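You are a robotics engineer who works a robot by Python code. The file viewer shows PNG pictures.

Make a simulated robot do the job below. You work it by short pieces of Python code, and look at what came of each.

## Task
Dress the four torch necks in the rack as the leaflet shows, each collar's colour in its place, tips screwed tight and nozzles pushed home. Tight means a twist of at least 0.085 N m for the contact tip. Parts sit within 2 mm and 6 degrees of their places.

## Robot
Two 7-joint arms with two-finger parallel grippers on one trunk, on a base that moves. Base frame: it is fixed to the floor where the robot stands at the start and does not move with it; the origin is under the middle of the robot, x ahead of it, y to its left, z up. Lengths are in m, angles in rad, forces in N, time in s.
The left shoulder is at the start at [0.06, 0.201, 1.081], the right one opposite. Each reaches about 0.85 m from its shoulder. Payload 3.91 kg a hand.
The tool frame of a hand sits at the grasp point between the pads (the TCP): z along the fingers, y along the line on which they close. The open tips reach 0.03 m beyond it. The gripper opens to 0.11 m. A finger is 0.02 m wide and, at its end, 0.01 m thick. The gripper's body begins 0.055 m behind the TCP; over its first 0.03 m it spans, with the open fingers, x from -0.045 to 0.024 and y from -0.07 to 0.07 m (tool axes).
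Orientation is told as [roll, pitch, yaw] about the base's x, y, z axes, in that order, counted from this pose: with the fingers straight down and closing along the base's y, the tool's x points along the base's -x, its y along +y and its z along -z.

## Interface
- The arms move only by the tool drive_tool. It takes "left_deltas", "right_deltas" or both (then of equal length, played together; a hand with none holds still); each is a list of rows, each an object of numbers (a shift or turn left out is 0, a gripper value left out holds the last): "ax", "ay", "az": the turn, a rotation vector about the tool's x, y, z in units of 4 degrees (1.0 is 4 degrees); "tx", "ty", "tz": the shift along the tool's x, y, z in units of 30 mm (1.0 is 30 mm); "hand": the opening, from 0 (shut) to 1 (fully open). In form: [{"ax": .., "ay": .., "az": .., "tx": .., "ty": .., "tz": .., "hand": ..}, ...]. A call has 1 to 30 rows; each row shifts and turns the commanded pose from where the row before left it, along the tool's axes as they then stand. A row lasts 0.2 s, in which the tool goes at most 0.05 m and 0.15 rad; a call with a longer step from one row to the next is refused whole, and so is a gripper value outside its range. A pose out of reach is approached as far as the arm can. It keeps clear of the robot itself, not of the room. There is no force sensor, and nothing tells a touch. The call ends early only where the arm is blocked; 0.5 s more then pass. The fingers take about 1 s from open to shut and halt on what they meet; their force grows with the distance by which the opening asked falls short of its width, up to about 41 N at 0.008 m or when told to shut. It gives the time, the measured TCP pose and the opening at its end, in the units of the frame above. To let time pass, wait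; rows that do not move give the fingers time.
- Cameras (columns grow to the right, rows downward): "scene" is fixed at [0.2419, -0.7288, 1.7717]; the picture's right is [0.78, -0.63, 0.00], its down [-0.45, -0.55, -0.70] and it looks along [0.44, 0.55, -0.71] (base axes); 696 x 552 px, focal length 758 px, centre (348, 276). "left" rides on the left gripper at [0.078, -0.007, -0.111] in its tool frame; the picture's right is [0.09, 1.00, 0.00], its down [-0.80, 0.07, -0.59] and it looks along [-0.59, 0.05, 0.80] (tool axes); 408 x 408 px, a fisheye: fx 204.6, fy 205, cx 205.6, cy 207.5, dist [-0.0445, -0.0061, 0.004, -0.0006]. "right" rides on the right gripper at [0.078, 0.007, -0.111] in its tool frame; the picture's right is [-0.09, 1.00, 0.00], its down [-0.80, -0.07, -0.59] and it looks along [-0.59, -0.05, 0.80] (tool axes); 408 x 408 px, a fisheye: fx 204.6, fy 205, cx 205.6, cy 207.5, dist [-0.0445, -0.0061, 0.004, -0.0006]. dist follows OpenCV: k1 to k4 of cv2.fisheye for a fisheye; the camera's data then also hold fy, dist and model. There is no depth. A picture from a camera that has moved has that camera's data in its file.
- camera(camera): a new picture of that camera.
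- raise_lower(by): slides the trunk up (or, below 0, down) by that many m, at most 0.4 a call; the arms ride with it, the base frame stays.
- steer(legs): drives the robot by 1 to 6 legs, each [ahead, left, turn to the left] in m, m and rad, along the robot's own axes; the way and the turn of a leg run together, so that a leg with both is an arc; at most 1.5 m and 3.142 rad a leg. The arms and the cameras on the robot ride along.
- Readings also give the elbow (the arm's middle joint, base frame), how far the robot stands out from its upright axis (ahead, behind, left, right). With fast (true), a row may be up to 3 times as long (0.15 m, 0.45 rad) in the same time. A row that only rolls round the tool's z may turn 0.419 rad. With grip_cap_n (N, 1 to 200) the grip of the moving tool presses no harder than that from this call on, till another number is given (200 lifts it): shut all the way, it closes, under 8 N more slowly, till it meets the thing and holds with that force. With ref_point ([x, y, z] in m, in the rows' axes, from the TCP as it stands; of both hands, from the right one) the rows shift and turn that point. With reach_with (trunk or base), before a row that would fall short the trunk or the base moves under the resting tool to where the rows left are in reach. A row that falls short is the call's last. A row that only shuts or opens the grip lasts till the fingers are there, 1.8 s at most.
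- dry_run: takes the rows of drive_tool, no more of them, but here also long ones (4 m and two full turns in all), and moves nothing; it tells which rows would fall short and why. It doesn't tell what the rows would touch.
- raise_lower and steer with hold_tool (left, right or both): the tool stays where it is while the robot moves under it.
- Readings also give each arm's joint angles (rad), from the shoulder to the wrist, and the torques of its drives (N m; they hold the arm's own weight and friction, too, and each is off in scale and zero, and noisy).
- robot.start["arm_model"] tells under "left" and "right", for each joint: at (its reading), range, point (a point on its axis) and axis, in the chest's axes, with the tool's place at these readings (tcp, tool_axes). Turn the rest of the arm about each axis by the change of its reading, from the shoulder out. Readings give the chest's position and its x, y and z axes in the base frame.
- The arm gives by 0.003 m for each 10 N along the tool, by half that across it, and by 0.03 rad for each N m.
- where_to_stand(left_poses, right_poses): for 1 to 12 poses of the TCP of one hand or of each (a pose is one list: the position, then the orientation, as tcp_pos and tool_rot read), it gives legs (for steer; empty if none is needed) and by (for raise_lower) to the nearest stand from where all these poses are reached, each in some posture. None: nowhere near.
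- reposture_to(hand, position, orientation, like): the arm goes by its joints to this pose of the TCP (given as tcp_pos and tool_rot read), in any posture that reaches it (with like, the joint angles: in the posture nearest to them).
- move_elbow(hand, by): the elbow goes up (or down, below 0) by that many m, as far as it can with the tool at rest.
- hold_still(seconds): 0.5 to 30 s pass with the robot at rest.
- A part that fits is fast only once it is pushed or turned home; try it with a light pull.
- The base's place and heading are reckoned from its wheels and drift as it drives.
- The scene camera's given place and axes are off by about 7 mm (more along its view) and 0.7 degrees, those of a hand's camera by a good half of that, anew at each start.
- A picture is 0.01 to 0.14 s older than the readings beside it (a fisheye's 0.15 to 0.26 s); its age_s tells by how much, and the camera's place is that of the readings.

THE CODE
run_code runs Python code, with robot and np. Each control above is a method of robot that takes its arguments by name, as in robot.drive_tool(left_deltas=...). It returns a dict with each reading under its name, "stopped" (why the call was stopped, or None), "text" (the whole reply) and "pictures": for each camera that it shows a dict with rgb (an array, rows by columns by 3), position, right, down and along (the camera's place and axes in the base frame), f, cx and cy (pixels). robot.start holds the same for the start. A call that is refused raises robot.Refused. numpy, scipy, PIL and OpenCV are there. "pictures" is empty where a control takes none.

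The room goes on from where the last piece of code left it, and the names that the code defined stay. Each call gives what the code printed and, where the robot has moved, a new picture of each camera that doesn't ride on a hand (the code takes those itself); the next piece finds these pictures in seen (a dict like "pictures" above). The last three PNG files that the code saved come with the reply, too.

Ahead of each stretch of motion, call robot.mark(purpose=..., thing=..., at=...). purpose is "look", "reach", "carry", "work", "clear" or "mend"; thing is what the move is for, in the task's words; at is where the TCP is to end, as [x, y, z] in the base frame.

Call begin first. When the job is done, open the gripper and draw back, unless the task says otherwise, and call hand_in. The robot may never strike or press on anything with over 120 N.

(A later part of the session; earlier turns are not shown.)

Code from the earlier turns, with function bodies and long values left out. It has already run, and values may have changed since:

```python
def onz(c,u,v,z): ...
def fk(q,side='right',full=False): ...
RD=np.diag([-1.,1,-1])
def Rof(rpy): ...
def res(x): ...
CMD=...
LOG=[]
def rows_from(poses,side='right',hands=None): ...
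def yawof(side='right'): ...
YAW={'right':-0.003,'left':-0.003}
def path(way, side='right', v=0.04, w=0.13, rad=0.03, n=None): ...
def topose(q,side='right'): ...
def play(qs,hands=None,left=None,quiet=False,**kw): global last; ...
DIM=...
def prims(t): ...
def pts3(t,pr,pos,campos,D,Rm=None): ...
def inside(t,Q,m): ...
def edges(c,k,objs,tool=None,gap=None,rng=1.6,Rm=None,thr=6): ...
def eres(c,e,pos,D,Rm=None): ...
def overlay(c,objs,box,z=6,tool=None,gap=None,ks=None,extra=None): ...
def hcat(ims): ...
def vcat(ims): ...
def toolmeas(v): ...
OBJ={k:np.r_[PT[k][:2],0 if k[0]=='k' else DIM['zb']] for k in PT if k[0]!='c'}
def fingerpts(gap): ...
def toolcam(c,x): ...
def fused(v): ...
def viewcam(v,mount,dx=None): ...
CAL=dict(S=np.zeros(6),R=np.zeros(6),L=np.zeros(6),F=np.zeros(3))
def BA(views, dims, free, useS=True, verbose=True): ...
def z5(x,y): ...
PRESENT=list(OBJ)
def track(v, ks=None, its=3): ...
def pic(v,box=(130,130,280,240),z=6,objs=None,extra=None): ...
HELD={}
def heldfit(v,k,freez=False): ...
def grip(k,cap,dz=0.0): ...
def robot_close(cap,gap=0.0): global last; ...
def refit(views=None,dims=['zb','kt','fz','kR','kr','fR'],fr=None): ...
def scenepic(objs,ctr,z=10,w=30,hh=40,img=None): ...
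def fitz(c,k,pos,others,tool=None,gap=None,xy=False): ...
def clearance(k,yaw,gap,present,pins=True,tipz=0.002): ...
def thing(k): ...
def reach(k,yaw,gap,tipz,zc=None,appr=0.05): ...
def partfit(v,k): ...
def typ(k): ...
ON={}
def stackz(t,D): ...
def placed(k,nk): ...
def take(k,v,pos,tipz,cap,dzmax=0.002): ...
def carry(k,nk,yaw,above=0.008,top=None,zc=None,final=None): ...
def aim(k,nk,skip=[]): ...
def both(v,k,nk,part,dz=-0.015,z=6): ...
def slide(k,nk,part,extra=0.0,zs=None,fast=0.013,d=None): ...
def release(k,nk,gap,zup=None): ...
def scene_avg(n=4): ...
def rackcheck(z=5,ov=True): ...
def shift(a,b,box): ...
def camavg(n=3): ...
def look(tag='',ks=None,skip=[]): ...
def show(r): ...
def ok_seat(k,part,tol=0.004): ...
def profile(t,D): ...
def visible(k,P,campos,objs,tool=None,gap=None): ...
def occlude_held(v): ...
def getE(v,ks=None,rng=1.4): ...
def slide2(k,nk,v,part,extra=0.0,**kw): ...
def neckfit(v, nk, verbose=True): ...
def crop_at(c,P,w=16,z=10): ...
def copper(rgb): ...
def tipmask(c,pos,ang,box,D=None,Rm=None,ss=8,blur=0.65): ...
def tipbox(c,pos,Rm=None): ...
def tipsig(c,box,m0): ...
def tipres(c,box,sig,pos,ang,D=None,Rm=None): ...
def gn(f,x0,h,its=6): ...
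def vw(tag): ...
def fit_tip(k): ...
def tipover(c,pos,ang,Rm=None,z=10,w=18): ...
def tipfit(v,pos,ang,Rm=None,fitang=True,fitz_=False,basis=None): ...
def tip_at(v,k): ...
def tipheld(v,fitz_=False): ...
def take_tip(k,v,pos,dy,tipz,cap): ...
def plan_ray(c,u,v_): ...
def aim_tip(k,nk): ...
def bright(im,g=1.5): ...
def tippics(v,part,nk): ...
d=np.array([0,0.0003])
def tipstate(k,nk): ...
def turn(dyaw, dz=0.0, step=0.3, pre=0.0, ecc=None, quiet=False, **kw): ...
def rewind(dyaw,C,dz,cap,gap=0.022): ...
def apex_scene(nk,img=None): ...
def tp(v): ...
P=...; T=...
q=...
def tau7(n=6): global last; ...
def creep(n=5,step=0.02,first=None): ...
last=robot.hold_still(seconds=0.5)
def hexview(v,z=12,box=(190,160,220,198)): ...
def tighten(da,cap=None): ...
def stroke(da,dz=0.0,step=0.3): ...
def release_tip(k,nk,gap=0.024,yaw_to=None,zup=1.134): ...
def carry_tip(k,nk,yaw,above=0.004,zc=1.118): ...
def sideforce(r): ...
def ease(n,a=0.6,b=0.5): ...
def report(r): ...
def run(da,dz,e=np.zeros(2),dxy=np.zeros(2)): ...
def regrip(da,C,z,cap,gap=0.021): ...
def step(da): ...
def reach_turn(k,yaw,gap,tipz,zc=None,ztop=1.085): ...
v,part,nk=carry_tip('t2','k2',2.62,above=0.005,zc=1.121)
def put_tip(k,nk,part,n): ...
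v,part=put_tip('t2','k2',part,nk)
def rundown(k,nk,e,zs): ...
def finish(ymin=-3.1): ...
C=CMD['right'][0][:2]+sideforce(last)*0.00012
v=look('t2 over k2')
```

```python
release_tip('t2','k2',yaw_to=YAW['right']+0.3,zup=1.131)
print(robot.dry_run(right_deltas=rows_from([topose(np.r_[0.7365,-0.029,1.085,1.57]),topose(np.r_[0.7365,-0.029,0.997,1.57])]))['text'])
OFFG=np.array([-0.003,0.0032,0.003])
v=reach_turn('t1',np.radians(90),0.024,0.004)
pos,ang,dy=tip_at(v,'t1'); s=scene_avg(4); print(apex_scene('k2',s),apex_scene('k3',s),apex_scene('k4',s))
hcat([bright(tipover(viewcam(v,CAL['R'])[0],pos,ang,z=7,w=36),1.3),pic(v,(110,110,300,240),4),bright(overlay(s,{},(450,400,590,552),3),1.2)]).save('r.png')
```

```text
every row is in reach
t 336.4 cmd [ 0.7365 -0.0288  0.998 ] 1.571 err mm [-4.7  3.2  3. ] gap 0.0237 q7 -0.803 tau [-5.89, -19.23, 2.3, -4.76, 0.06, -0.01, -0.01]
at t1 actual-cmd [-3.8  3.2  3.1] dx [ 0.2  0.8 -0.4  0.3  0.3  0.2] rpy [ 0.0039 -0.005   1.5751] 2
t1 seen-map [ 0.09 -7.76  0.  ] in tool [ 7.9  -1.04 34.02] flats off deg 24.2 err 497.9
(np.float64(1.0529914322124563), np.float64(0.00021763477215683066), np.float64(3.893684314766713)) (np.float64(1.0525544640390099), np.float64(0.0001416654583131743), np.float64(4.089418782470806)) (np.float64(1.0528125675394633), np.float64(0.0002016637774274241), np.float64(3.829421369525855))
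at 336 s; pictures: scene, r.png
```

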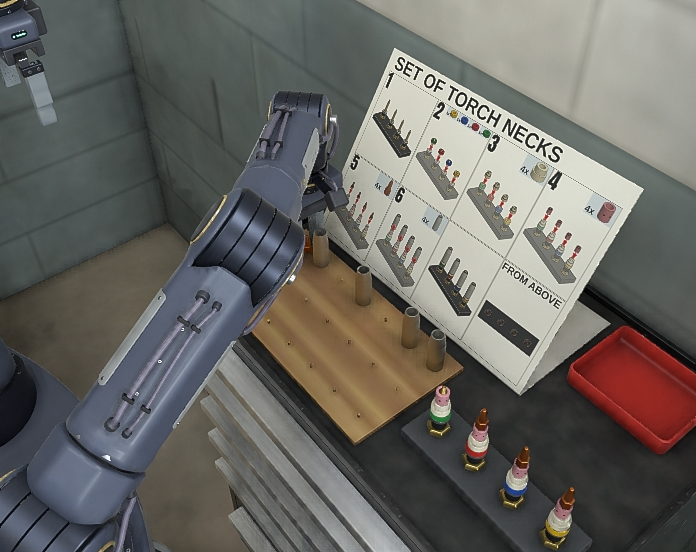

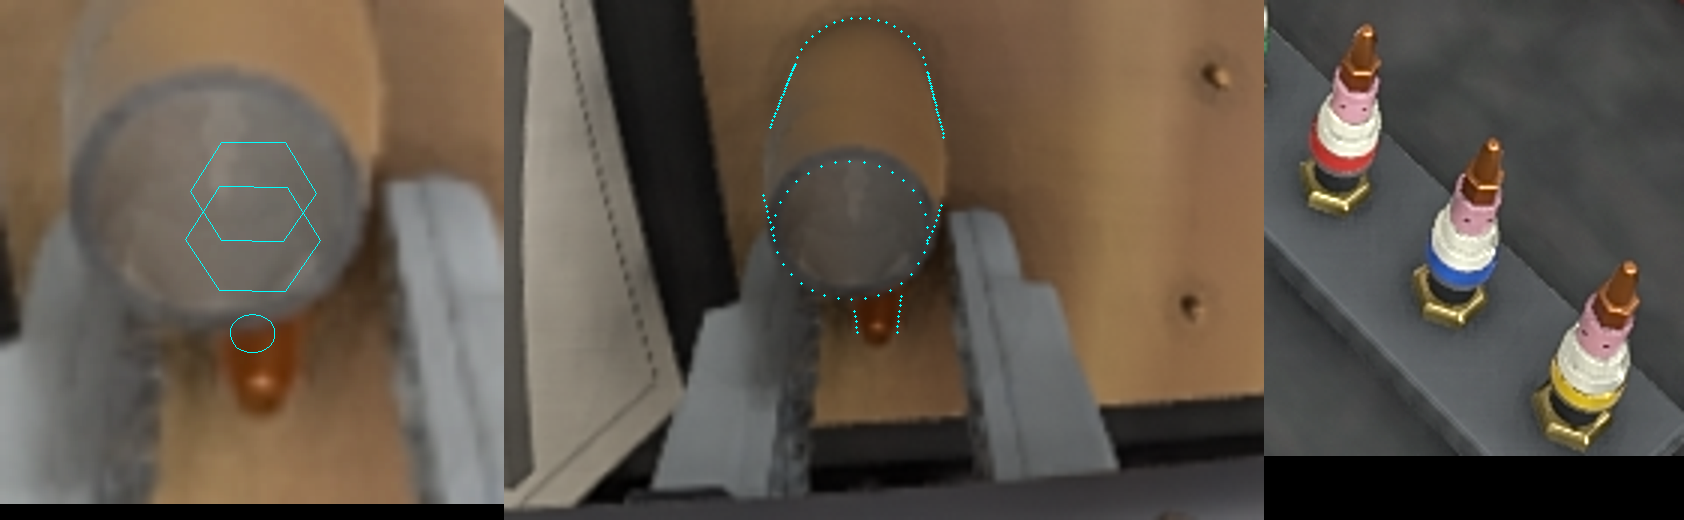

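```python
c,tool=viewcam(v,CAL['R']); ap=onz(c,202.9,190.9,DIM['zb']+0.0303); pos=np.r_[ap[:2],DIM['zb']]
print('apex-map',((pos-OBJ['t1'])*1e3).round(2),'in tool',(tool[1].T@(pos-tool[0])*1e3).round(2))
assert np.linalg.norm(pos-OBJ['t1'])<0.0025
pos=0.5*(pos+OBJ['t1'])
d=np.r_[pos[:2],DIM['zb']+0.0335]-tool[0]; q=np.r_[CMD['right'][0]+d,YAW['right']]
play([q,q],[None,0.0],grip_cap_n=25)
v=look('gripped t1',skip=['t1']); c,(P,T)=viewcam(v,CAL['R'])
HELD.update(p=T.T@(pos-P),R=RD,k='t1'); print(HELD['p']); HELD['p'][:2]=[-0.0006,0.0001]; PRESENT.remove('t1')
assert 0.0115<last['right_finger_gap']<0.0138
OFFK=np.array([-0.001,0.0026,0.003])
v,part,nk=carry_tip('t1','k1',2.75,above=0.005,zc=1.118)
tippics(v,part,'k1').save('r.png')
```

```text
apex-map [-0.29 -2.68  0.  ] in tool [ 2.83 -0.68 34.04]
Traceback (most recent call last):
  File "code93", line 4, in <module>
    assert np.linalg.norm(pos-OBJ['t1'])<0.0025
           ^^^^^^^^^^^^^^^^^^^^^^^^^^^^^^^^^^^^
AssertionError
at 336 s; pictures: none, as the robot has not moved
```

```python
pos=tool[0]+tool[1]@[0.0009,-0.0007,0.034]; pos[2]=DIM['zb']; print((pos-OBJ['t1'])*1e3)
d=np.r_[pos[:2],DIM['zb']+0.0335]-tool[0]; q=np.r_[CMD['right'][0]+d,YAW['right']]
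play([q,q],[None,0.0],grip_cap_n=25)
v=look('gripped t1',skip=['t1']); c,(P,T)=viewcam(v,CAL['R'])
HELD.update(p=T.T@(pos-P),R=RD,k='t1'); print(HELD['p']); HELD['p'][:2]=[-0.0006,0.0001]; PRESENT.remove('t1')
assert 0.0115<last['right_finger_gap']<0.0138
OFFK=np.array([-0.001,0.0026,0.003])
v,part,nk=carry_tip('t1','k1',2.75,above=0.005,zc=1.118)
tippics(v,part,'k1').save('r.png')
```

```text
[-0.27660607 -0.75873169  0.        ]
t 338.1 cmd [ 0.7371 -0.0295  0.9974] 1.571 err mm [-4.3  2.6  2.6] gap 0.0129 q7 -0.805 tau [-5.38, -17.81, 2.07, -5.06, -0.03, 0.05, 0.0]
gripped t1 actual-cmd [-4.1  3.6  2.4] dx [-0.2  1.1 -0.   0.1  0.1  0.3] rpy [0.0036 0.0025 1.5757] 2
[ 0.00039121 -0.00034664  0.03288718]
t 341.8 cmd [ 0.6614 -0.3929  1.0981] 2.75 err mm [-1.4  1.6  2.6] gap 0.0129 q7 -2.56 tau [-4.57, -14.12, 2.9, -5.21, 0.04, -0.05, 0.05]
t1 over k1 actual-cmd [-0.6  1.3  3.4] dx [ 0.4 -0.6  0.8  0.5 -0.5 -1. ] rpy [ 3.0000e-03 -3.0000e-04  2.7539e+00] 14
tip in tool mm [ 0.53  0.06 32.89] flats off -11.0 err 27.7
k1 seen-map mm [-0.13  0.17]
tip bottom z 1.0686 tip-neck(map) mm [ 1.46 -1.77] tip-neck(seen) [ 1.59 -1.94]
at 342 s; pictures: scene, r.png
```

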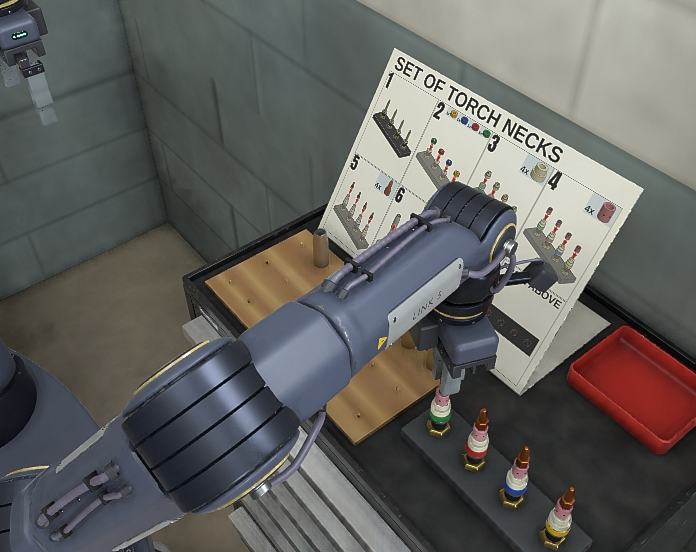

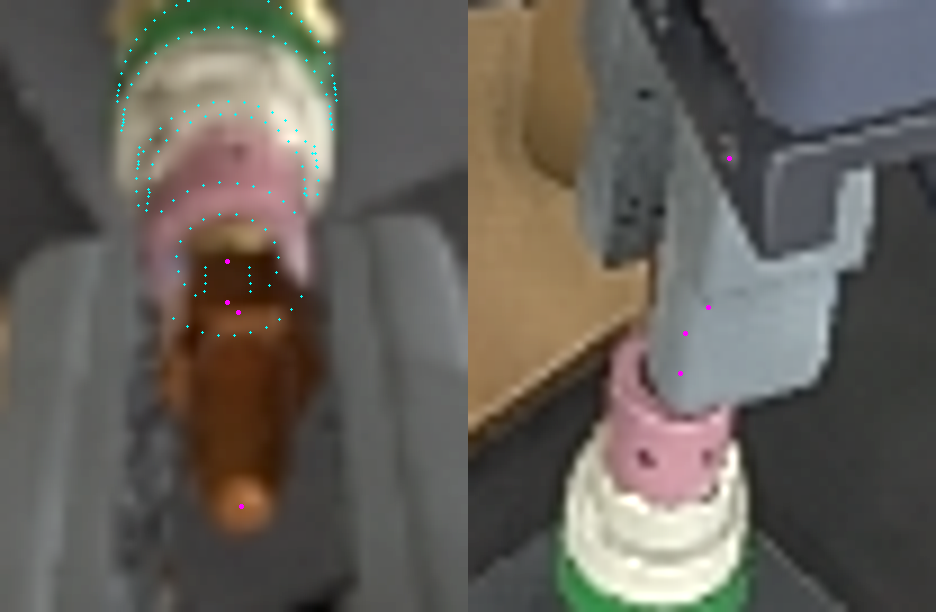

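```python
HELD['p'][:2]=[0.0004,0.0001]
def put_tip(k,nk,part,n):
    P0=CMD['right'][0].copy(); d=(0.5*(OBJ[nk]+n)-part)[:2]; y=YAW['right']; D=part[2]-1.0562; z0=max(0.001,part[2]-1.0672)
    play([np.r_[P0[:2]+d,P0[2]-z,y] for z in (z0,z0+0.001,z0+0.0025,z0+0.0045,z0+0.007,D-0.001,D)])
    v,part=tipstate(k,nk); print('side',sideforce(last).round(1)); return v,part
v,part=put_tip('t1','k1',part,nk)
tippics(v,part,'k1').save('r.png')
```

```text
t 343.5 cmd [ 0.6599 -0.391   1.0857] 2.75 err mm [-1.4  2.   4.9] gap 0.0129 q7 -2.55 tau [-4.76, -10.9, 2.68, -3.66, 0.67, 0.26, 0.01]
t1 over k1 actual-cmd [-0.6  1.4  4.9] dx [ 0.  -0.4 -0.  -0.   0.  -0.7] rpy [2.8000e-03 2.7000e-03 2.7541e+00] 14
tip in tool mm [ 1.12  0.17 32.89] flats off -3.8 err 20.9
tool z 1.0906 tip bottom z 1.0577 tip-neck mm [ 0.51 -0.22]
side [ 1.6 -2.6]
at 344 s; pictures: scene, r.png
```

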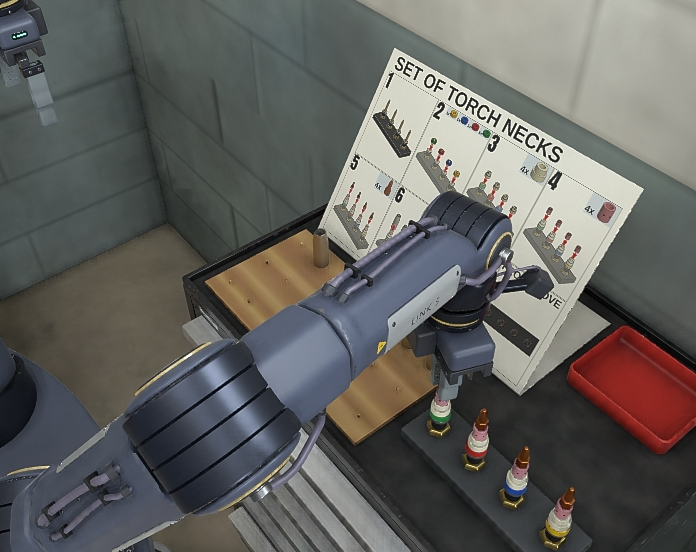

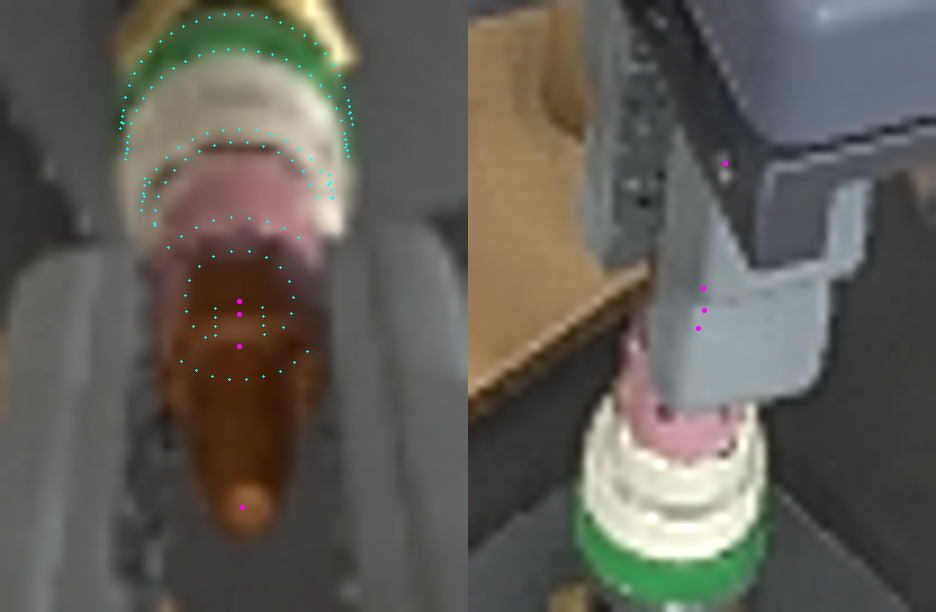

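```python
def rundown(k,nk,e,zs,first=330,dz0=0.0016):
    robot.mark(purpose='work',thing='contact tip',at=[round(OBJ[nk][0],4),round(OBJ[nk][1],4),1.088])
    r=run(np.radians(first),dz0,e,sideforce(last)*0.00012)
    C=(CMD['right'][0]+Rof([0,0,YAW['right']])@np.r_[e,0])[:2]
    v=look(k+' over '+nk); a=[tp(v)]
    for z in zs:
        C=C+sideforce(last)*0.0001
        regrip(np.radians(315),C,z,25)
        r=run(np.radians(315),0.0011); v=look(k+' over '+nk); a.append(tp(v))
        if r['right_joint torques'][6]>0.12: break
    hcat(a).save('r.png')
rundown('t1','k1',np.array([0.0005,0.0001]),(1.0862,1.0856,1.085),first=320,dz0=0.0004)
```

```text
t 347.0 yaw -2.84 q7 2.763 lag 0.011 tau7 0.07 gap 0.0128 z err 4.1 side N [ 2.3 -1.2] cmd [ 0.66   -0.3917  1.0853]
t1 over k1 actual-cmd [-0.6  1.5  4.3] dx [ 0.2  0.4  0.5  1.7 -0.2  3.6] rpy [ 2.1000e-03  2.2000e-03 -2.8212e+00] 15
t 352.0 yaw 2.66 q7 -2.471 lag 0.008 tau7 0.03 gap 0.0129 z err 3.4 side N [-0.9 -1.3] cmd [ 0.6607 -0.3918  1.0862]
t 355.4 yaw -2.84 q7 2.775 lag 0.0 tau7 0.01 gap 0.0128 z err 3.3 side N [ 1.7 -2.1] cmd [ 0.6607 -0.3918  1.0851]
t1 over k1 actual-cmd [-1.4  1.   3.7] dx [ 0.5 -0.4  0.2  0.3  0.3  2.3] rpy [ 1.9000e-03 -1.6000e-03 -2.8347e+00] 15
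t 360.4 yaw 2.66 q7 -2.468 lag 0.009 tau7 0.05 gap 0.0129 z err 2.8 side N [1.  0.6] cmd [ 0.6609 -0.392   1.0856]
t 363.8 yaw -2.84 q7 2.773 lag 0.004 tau7 0.01 gap 0.0128 z err 4.1 side N [-0.2 -1.9] cmd [ 0.6609 -0.392   1.0845]
t1 over k1 actual-cmd [-1.   1.4  3.9] dx [ 0.4 -0.2 -0.2  0.5  0.1  2.4] rpy [ 7.000e-04 -2.900e-03 -2.828e+00] 15
t 368.7 yaw 2.66 q7 -2.475 lag 0.007 tau7 0.01 gap 0.0128 z err 4.2 side N [ 1.2 -0.3] cmd [ 0.6609 -0.3922  1.085 ]
t 372.1 yaw -2.84 q7 2.772 lag -0.003 tau7 0.07 gap 0.0125 z err 6.3 side N [ 5.1 -0.1] cmd [ 0.6609 -0.3922  1.0839]
t1 over k1 actual-cmd [-0.7  2.9  6.4] dx [ 0.   0.8  0.9  1.7 -0.9  4.7] rpy [ 2.9000e-03  2.7000e-03 -2.8318e+00] 15
at 372 s; pictures: scene, r.png
```

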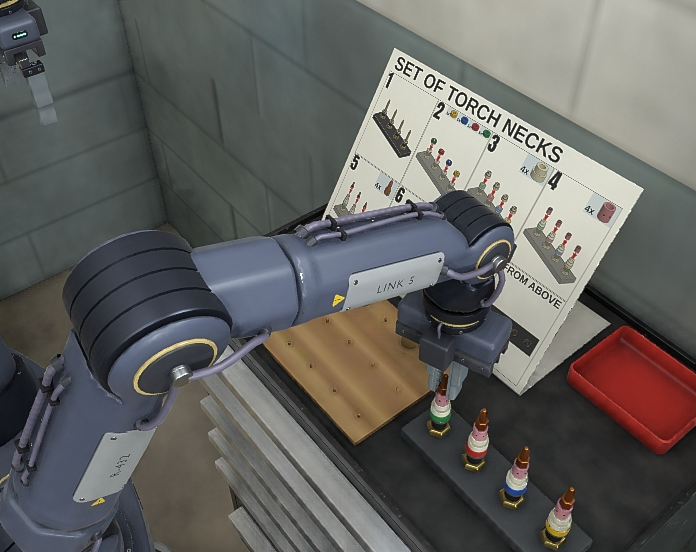

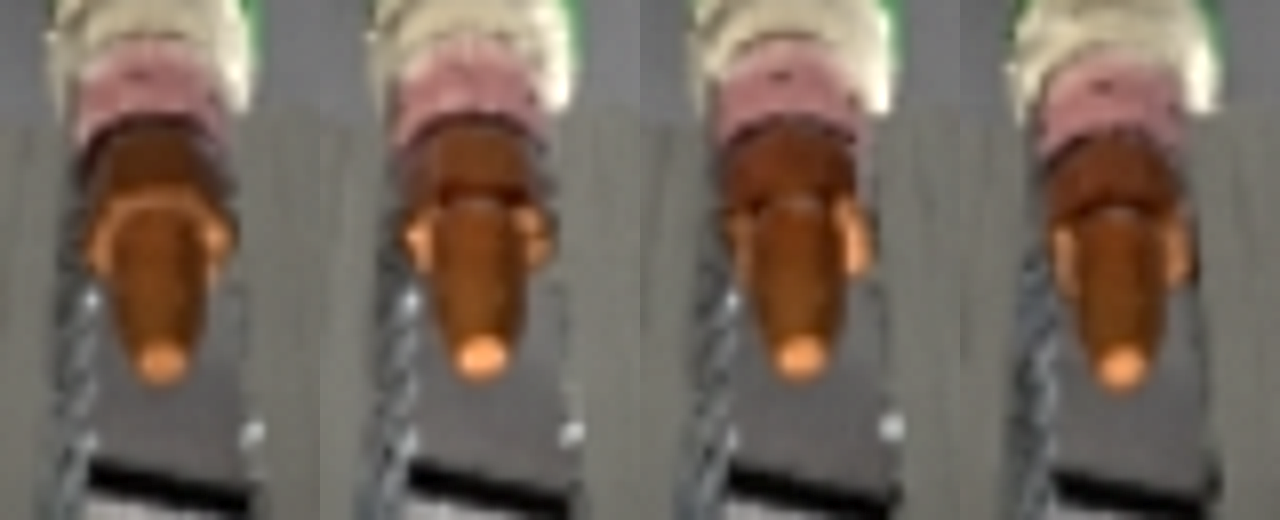

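```python
s=scene_avg(6); print([np.round(apex_scene(k_,s),4) for k_ in ('k1','k2')]); print(last['right_joint torques'],last['chest position'],last['trunk travel left (down, up)'])
print([(r_['time'],r_['chest position'][2],r_['right_joint torques'][1],r_['right_joint torques'][3]) for q_,r_ in LOG[-9:]])
bright(overlay(s,{},(420,360,500,470),7),1.2).save('r.png')
```

```text
[array([ 1.0515e+00, -2.0000e-04,  6.8859e+00]), array([1.0535e+00, 3.0000e-04, 4.7173e+00])]
[-4.15, -11.3, -0.06, -4.66, -0.02, 1.2, 0.07] [0.1706, -0.0815, 1.0805] [-0.525, 0.065]
[(341.8, 1.0804, -14.12, -5.21), (343.5, 1.0805, -10.9, -3.66), (347.0, 1.0802, -10.45, -4.27), (352.0, 1.0804, -12.98, -5.83), (355.4, 1.0798, -10.48, -5.35), (360.4, 1.0806, -14.26, -5.2), (363.8, 1.0805, -10.49, -6.49), (368.7, 1.0804, -12.78, -4.53), (372.1, 1.0805, -11.3, -4.66)]
at 372 s; pictures: r.png
```

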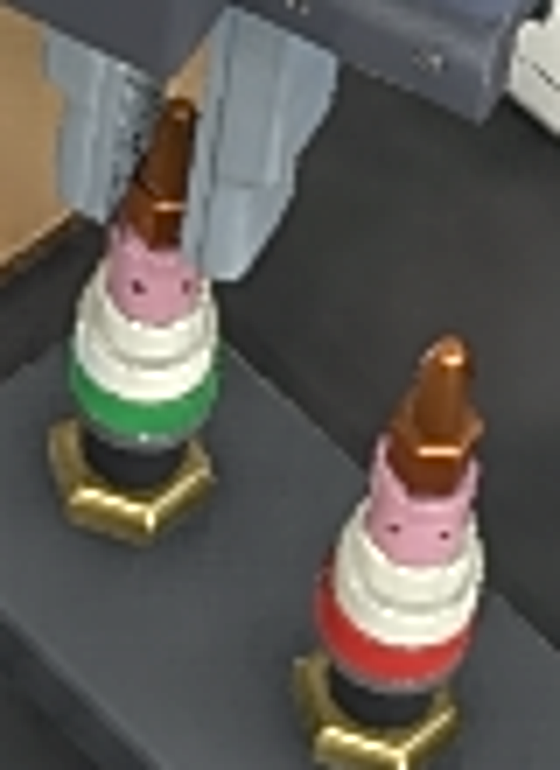

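```python
C=CMD['right'][0][:2]+[0.0002,-0.0003]
regrip(np.radians(315),C,1.0835,200)
v=look('t1 over k1')
run(np.radians(145),0.0004)
ok=finish(-2.8); v=look('t1 over k1'); tp(v).save('r.png')
```

```text
t 376.9 yaw 2.66 q7 -2.471 lag 0.008 tau7 0.03 gap 0.0119 z err 6.2 side N [0.9 0.9] cmd [ 0.6611 -0.3925  1.0835]
t1 over k1 actual-cmd [-1.   2.2  5.1] dx [ 0.5  0.3  0.1  0.  -0.3 -0.9] rpy [-1.10e-03 -1.50e-03  2.67e+00] 14
t 378.9 yaw 0.13 q7 -0.056 lag 0.005 tau7 0.1 gap 0.0119 z err 4.9 side N [ 1.5 -0. ] cmd [ 0.6611 -0.3925  1.0831]
t 379.9 yaw -0.37 q7 0.417 lag 0.01 tau7 0.14 gap 0.0119 z err 4.9 side N [ 1.4 -0.3] cmd [ 0.6611 -0.3925  1.0831]
t 381.0 yaw -0.87 q7 0.892 lag 0.008 tau7 0.13 gap 0.0119 z err 4.8 side N [ 0.7 -0.5] cmd [ 0.6611 -0.3925  1.0831]
t 382.0 yaw -1.37 q7 1.363 lag 0.01 tau7 0.17 gap 0.0119 z err 4.8 side N [ 1.2 -0.6] cmd [ 0.6611 -0.3925  1.0831]
t 382.8 yaw -1.67 q7 1.646 lag 0.012 tau7 0.18 gap 0.0119 z err 4.8 side N [1.2 0.1] cmd [ 0.6611 -0.3925  1.0831]
t 383.6 yaw -1.97 q7 1.929 lag 0.015 tau7 0.18 gap 0.012 z err 4.8 side N [ 0.9 -0.7] cmd [ 0.6611 -0.3925  1.0831]
tight
t1 over k1 actual-cmd [-1.4  3.   5.7] dx [0.2 0.5 1.2 0.7 0.5 5.3] rpy [-0.0025  0.     -1.9476] 5
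at 384 s; pictures: scene, r.png
```

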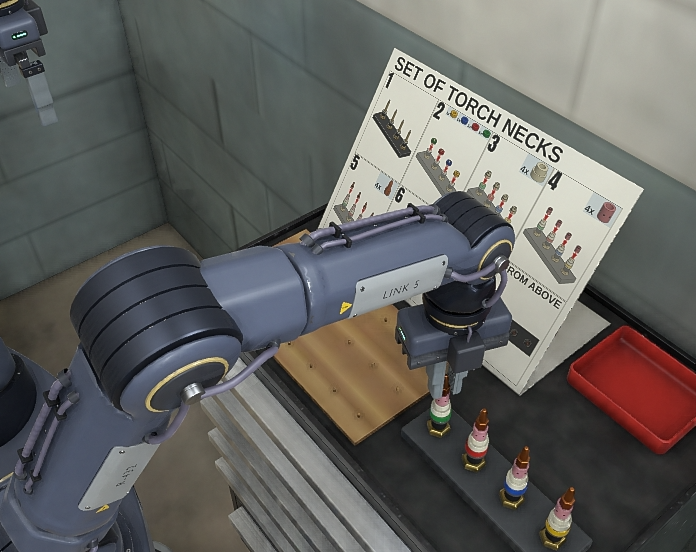

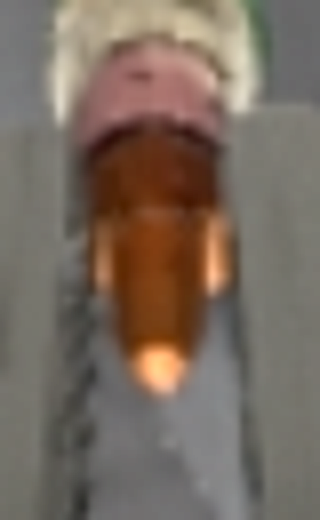

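```python
release_tip('t1','k1',yaw_to=YAW['right']+0.25,zup=1.126)
v=look('cleared k1'); print(v['off'])
_profile2=profile
def profile(t,D):
    s,c=_profile2(t,D)
    if t=='n': c=c+[(D['nH'],D['nhole'])]
    return s,c
DIM.update(nr=0.0089,nhole=0.0074,nh=0.042)
OFFG=np.array([-0.0028,0.003,0.005])
def reach_n(k,yaw,gap=0.04,hz=0.045):
    P0=CMD['right'][0].copy(); g=np.r_[OBJ[k][:2],DIM['zb']+hz]; t=g-OFFG; y0=YAW['right']
    robot.mark(purpose='reach',thing=thing(k),at=g.round(4).tolist())
    fr=np.clip((-0.36-P0[1])/(t[1]-P0[1]),0.05,0.9)
    way=[[P0[0]+fr*(t[0]-P0[0]),P0[1]+fr*(t[1]-P0[1]),P0[2],y0+fr*(yaw-y0)],[t[0],t[1],1.092,yaw],[t[0],t[1],t[2]+0.02,yaw]]
    qs=path(way,v=0.042,w=0.145,rad=0.02)[:-1]+[np.r_[t[:2],t[2]+dz,yaw] for dz in (0.02,0.007,0.0,0.0)]
    play(qs,[gap]*len(qs)); return look('at '+k)
v=reach_n('n4',np.radians(-60))
pos,tool=partfit(v,'n4'); s=scene_avg(4); print([round(apex_scene(k_,s)[0],4) for k_ in ('k1','k2','k3','k4')])
hcat([pic(v,(130,100,280,240),6),bright(overlay(s,{},(415,360,590,552),4),1.2)]).save('r.png')
```

```text
cleared k1 actual-cmd [-2.2  2.7  5.3] dx [ 0.3 -0.2 -0.1  0.4 -0.6 -4.6] rpy [-3.7000e-03 -1.7000e-03 -1.7161e+00] 8
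[-0.00219939  0.00270191  0.00526185]
t 387.3 cmd [ 0.7338 -0.3133  1.007 ] -1.047 err mm [-2.1  3.2  5.7] gap 0.0403 q7 1.237 tau [-5.19, -15.03, 1.58, -5.97, 0.09, -0.01, -0.04]
at n4 actual-cmd [-2.5  3.9  4.8] dx [-0.2  1.  -0.5 -0.1  0.2  0.2] rpy [-7.0000e-04  1.9000e-03 -1.0433e+00] 3
n4 seen-map mm [-0.  0.  0.] in tool [-0.7 -0.7 44.8]
[np.float64(1.0548), np.float64(1.0532), np.float64(1.0527), np.float64(1.0528)]
at 387 s; pictures: scene, r.png
```

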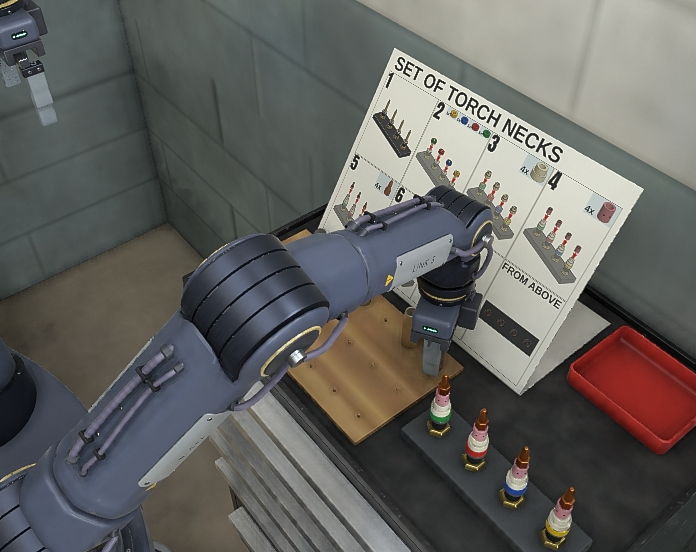

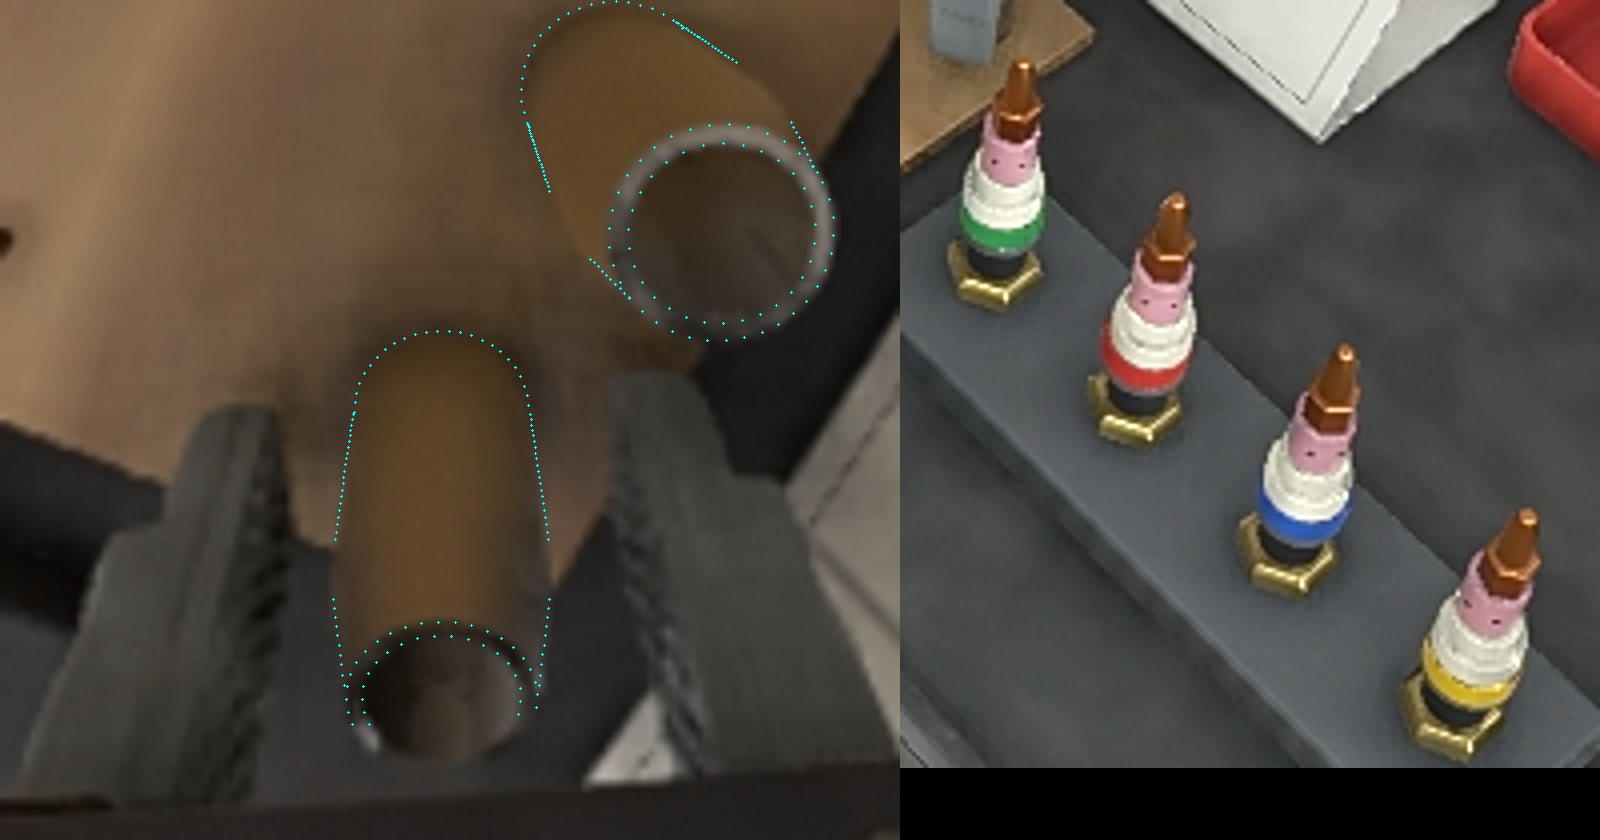

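```python
def take_n(k,v,pos):
    c,tool=viewcam(v,CAL['R']); d=np.r_[pos[:2],DIM['zb']+0.045]-tool[0]; d[2]=np.clip(d[2],-.002,.002)
    q=np.r_[CMD['right'][0]+d,YAW['right']]
    play([q,q],[None,0.0],grip_cap_n=200)
    v=look('gripped '+k,skip=[k]); c,(P,T)=viewcam(v,CAL['R'])
    HELD.update(p=T.T@(pos-P),R=RD,k=k); print((HELD['p']*1e3).round(1)); HELD['p']=heldfit(v,k); PRESENT.remove(k); return v
def carry_n(k,nk):
    P0=CMD['right'][0].copy(); yaw=YAW['right']; n=OBJ[nk]; h=Rof([0,0,yaw])@HELD['p']
    hov=np.r_[n[:2],1.089]-h-OFFK; zc=hov[2]+0.016
    robot.mark(purpose='carry',thing=thing(k),at=(np.r_[n[:2],1.026]-h).round(4).tolist())
    fr=np.clip((-0.355-P0[1])/(hov[1]-P0[1]),0.15,0.85)
    way=[[P0[0],P0[1],1.105,yaw],[P0[0]+fr*(hov[0]-P0[0]),P0[1]+fr*(hov[1]-P0[1]),zc,yaw],[hov[0],hov[1],zc,yaw],np.r_[hov,yaw]]
    qs=path(way,v=0.043,rad=0.025); qs[-1][2]+=0.003
    play(qs+[np.r_[hov,yaw],np.r_[hov,yaw]])
    v,part=aim(k,nk); n=neckfit(v,nk); print('part-neck(seen)',((part-n)[:2]*1e3).round(2)); return v,part,n
def npics(v,k,nk,part,dz=0.0):
    o={j:OBJ[j] for j in PRESENT if j==nk or ON.get(j)==nk}; o[k]=part
    return hcat([scenepic(o,part+[0,0,dz],z=6,w=32,hh=55),pic(v,(150,115,260,240),5,{k:part})])
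OFFK=np.array([-0.0015,0.003,0.005])
v=take_n('n4',v,pos)
v,part,nk=carry_n('n4','k4')
npics(v,'n4','k4',part).save('r.png')
```

```text
t 388.2 cmd [ 0.7334 -0.3141  1.0072] -1.047 err mm [-2.7  3.2  4.8] gap 0.0227 q7 1.236 tau [-5.45, -15.37, 1.38, -5.74, 0.09, -0.01, 0.0]
gripped n4 actual-cmd [-2.7  3.5  4.5] dx [ 0.2  1.  -0.2  0.1  0.5  0.3] rpy [-0.0024  0.0023 -1.0444] 2
[ 0.1  0.5 44.7]
held in tool mm [ 0.35  0.16 44.68] n 63 rms 0.29
t 390.9 cmd [ 0.6595 -0.5739  1.1287] -1.047 err mm [-0.6  0.7  6.1] gap 0.0227 q7 0.613 tau [-4.14, -15.96, 0.78, -5.97, 0.17, -0.05, -0.01]
n4 over k4 actual-cmd [-0.3  1.5  6.2] dx [ 0.2  0.4  0.2  1.  -0.   0.5] rpy [-9.0000e-04  4.0000e-03 -1.0437e+00] 12
held in tool mm [ 0.3   0.27 44.68] n 68 rms 0.34
part z 1.0902 part-neck mm [ 1.17 -1.3 ]
k4 seen-map mm [-0.23  0.34]
part-neck(seen) [ 1.4  -1.64]
at 391 s; pictures: scene, r.png
```

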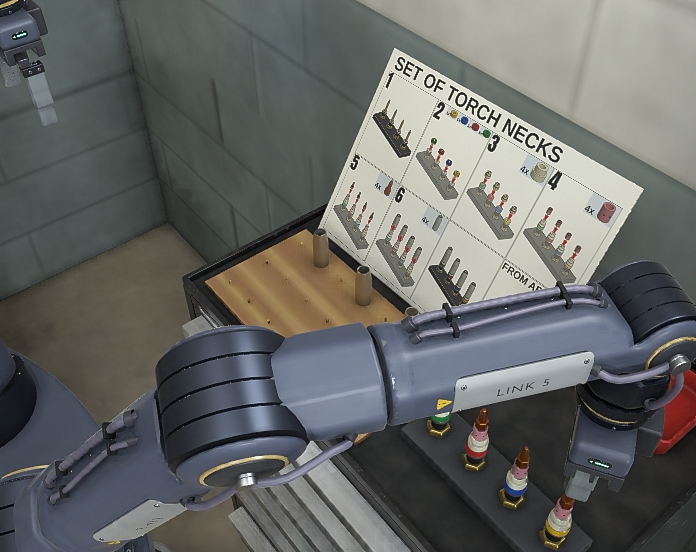

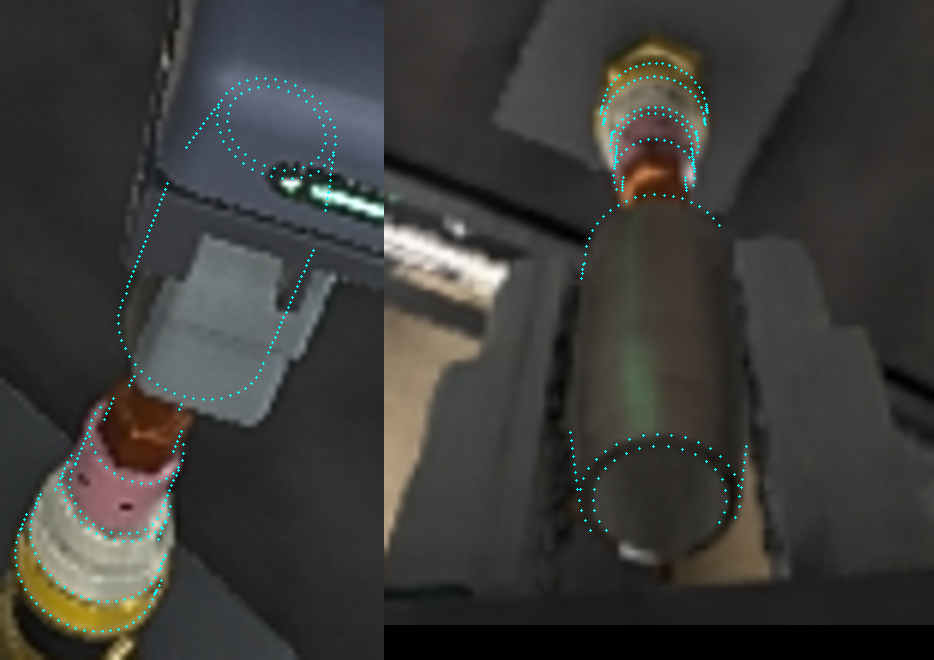

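```python
def lower_n(k,nk,part,n,zt=1.040):
    P0=CMD['right'][0].copy(); d=(0.5*(OBJ[nk]+n)-part)[:2]; y=YAW['right']; D=part[2]-zt
    play([np.r_[P0[:2]+d,P0[2]-D*s_,y] for s_ in (0.12,0.35,0.56,0.72,0.86,0.96,1,1)])
    v,part=aim(k,nk); print('side',sideforce(last).round(1)); return v,part
v,part=lower_n('n4','k4',part,nk); nk=neckfit(v,'k4'); TAU0=np.array(last['right_joint torques'])
npics(v,'n4','k4',part).save('r.png')
```

```text
t 392.6 cmd [ 0.6582 -0.5724  1.0784] -1.047 err mm [-0.6  2.3  7.6] gap 0.0227 q7 0.627 tau [-2.97, -11.59, 0.14, -4.77, -0.03, 0.07, 0.01]
n4 over k4 actual-cmd [-0.8  2.3  8.5] dx [ 0.1 -0.6  0.7  0.3 -0.4  1.4] rpy [ 0.0023  0.0021 -1.0429] 10
held in tool mm [-0.39  0.16 44.68] n 67 rms 0.44
part z 1.0423 part-neck mm [-0.16  0.25]
side [0.3 0.1]
k4 seen-map mm [-0.42  0.15]
at 393 s; pictures: scene, r.png
```

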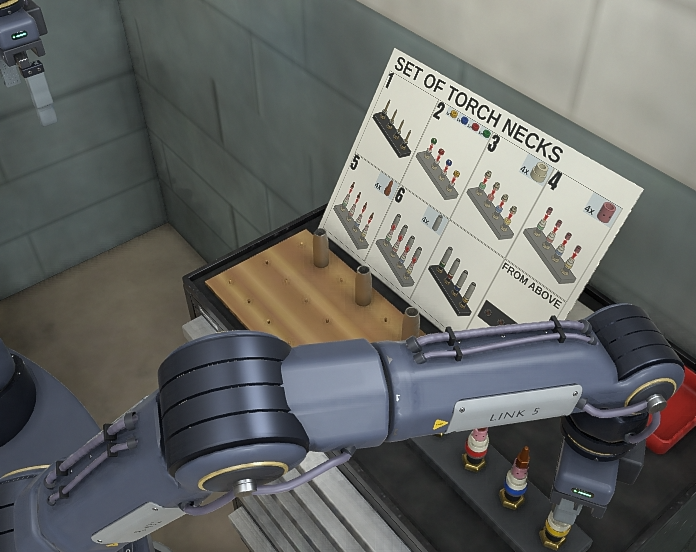

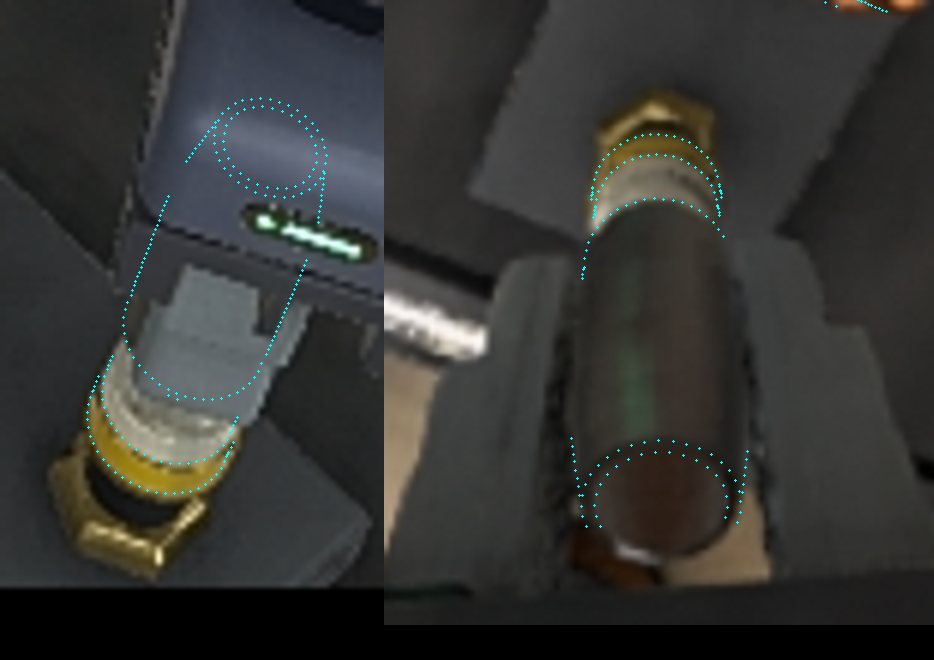

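```python
def force(r,t0):
    q=np.array(r['right_joint angles']); f=lambda q:(lambda p_,T_:p_+T_@[0,0,.04])(*fk(q))
    J=np.array([(f(q+np.eye(7)[i]*1e-5)-f(q))/1e-5 for i in range(6)]); W=1/np.array([.5,1.0,.4,.5,.07,.07])
    return -np.linalg.lstsq(J*W[:,None],(np.array(r['right_joint torques'][:6])-t0[:6])*W,rcond=None)[0]
def press(k,nk,dz,d=np.zeros(2),st=0.004):
    P0=CMD['right'][0].copy(); y=YAW['right']; n=int(np.ceil(abs(dz)/st))
    play([np.r_[P0[:2]+d,P0[2]-dz*min(1,(i+1)/n),y] for i in range(n+1)])
    v=look(k+' over '+nk); h=heldfit(v,k,freez=True); c,(P,T)=viewcam(v,CAL['R']); part=P+T@HELD['p']
    print('tool z',P[2].round(4),'nozzle bottom (no slip)',part[2].round(4),'force N',force(last,TAU0).round(1)); return v,part
robot.mark(purpose='work',thing='nozzle',at=[0.658,-0.5705,1.071])
HELD['p'][:2]=[-0.0001,0.0002]
v,part=press('n4','k4',0.016)
npics(v,'n4','k4',part).save('r.png')
```

```text
t 393.8 cmd [ 0.6582 -0.5724  1.0624] -1.047 err mm [-0.3  2.6 10. ] gap 0.0227 q7 0.63 tau [-3.02, -10.41, 0.23, -3.49, 0.11, -0.15, 0.03]
n4 over k4 actual-cmd [-0.5  2.4 10.8] dx [-0.1 -0.1  0.6  0.1  0.3  1. ] rpy [ 2.4000e-03 -5.0000e-04 -1.0438e+00] 9
held in tool mm [-1.1   0.1  46.33] n 75 rms 0.38
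tool z 1.0732 nozzle bottom (no slip) 1.0285 force N [-1.1 -0.2  3.6]
at 394 s; pictures: scene, r.png
```

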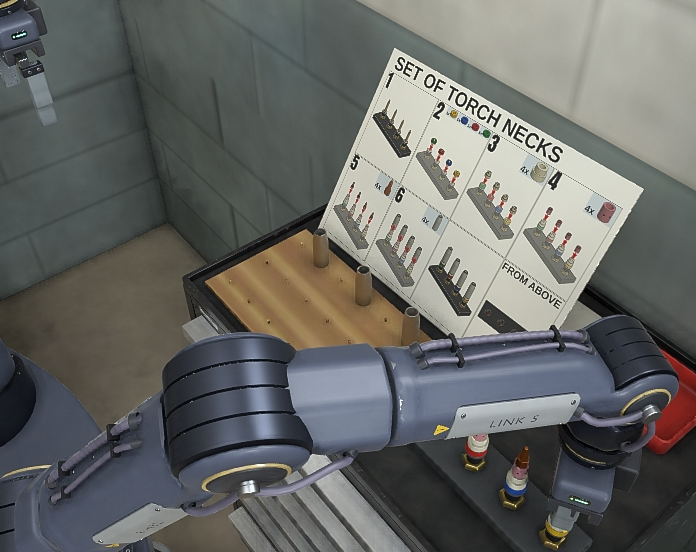

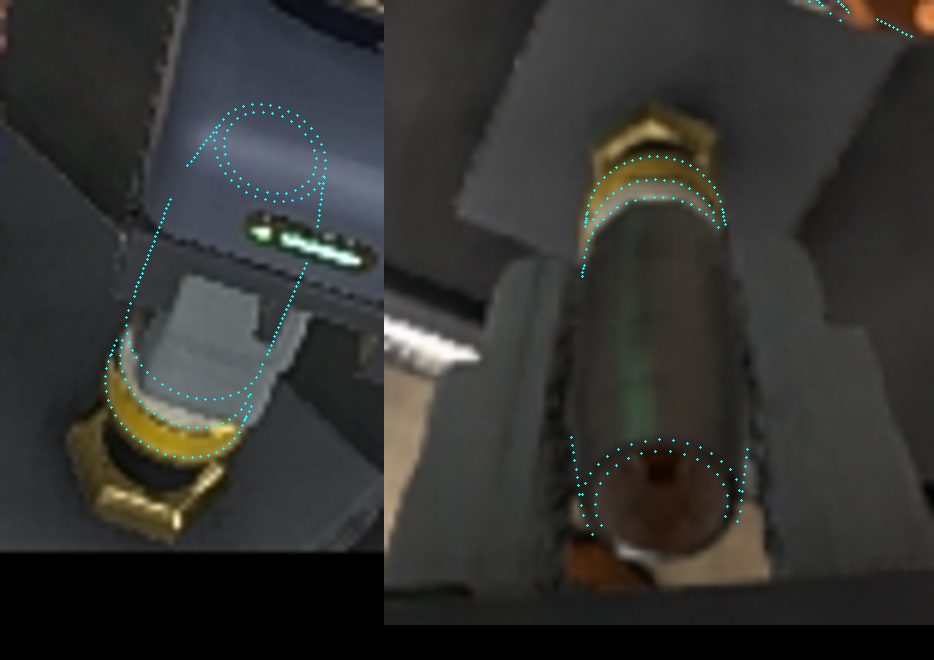

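```python
v,part=press('n4','k4',0.006,st=0.003)
npics(v,'n4','k4',part).save('r.png')
```

```text
t 394.5 cmd [ 0.6582 -0.5724  1.0564] -1.047 err mm [-0.3  2.7 15.5] gap 0.0227 q7 0.63 tau [-1.85, -4.91, -0.43, -0.15, 0.36, 0.5, 0.0]
n4 over k4 actual-cmd [-0.6  2.4 15.7] dx [-0.3  0.2  0.1  0.2  0.2  0.6] rpy [ 0.0046 -0.0041 -1.0433] 9
held in tool mm [-1.18  0.09 46.25] n 64 rms 0.44
tool z 1.0722 nozzle bottom (no slip) 1.0275 force N [ 0.8 -2.2 13.2]
at 395 s; pictures: scene, r.png
```

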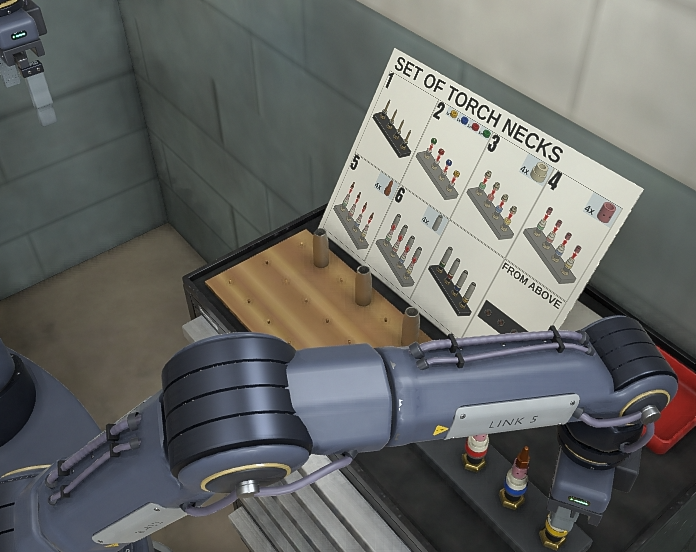

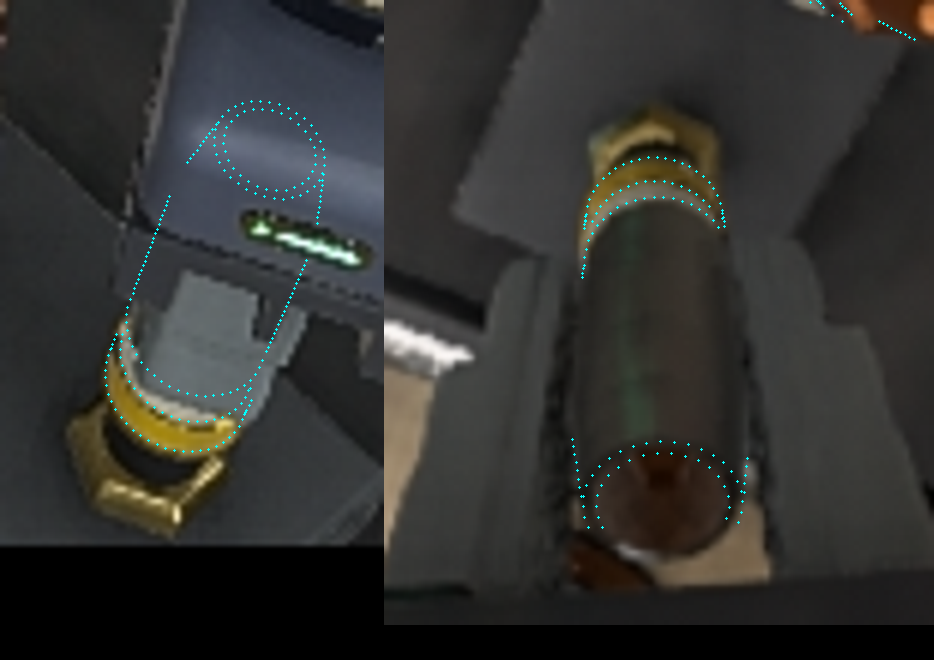

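```python
va_=v
v,part=press('n4','k4',0.006,st=0.003)
print('stack shift px',shift(va_['c']['rgb'],v['c']['rgb'],(188,134,222,152)).round(2),'nozzle in hand px',shift(va_['c']['rgb'],v['c']['rgb'],(188,200,224,230)).round(2))
npics(v,'n4','k4',part).save('r.png')
```

```text
t 395.2 cmd [ 0.6582 -0.5724  1.0504] -1.047 err mm [ 0.3  3.1 17.7] gap 0.023 q7 0.632 tau [-1.14, -3.17, -0.65, 0.82, 0.33, 0.31, 0.05]
n4 over k4 actual-cmd [-0.5  2.6 18.4] dx [-0.3 -0.5  1.2  0.1  0.   1.1] rpy [ 0.0046 -0.0082 -1.0433] 9
held in tool mm [-0.97  0.09 43.47] n 63 rms 0.38
tool z 1.0688 nozzle bottom (no slip) 1.0242 force N [ 0.1 -1.7 17.2]
stack shift px [0.09 0.51] nozzle in hand px [0.51 1.85]
at 395 s; pictures: scene, r.png
```

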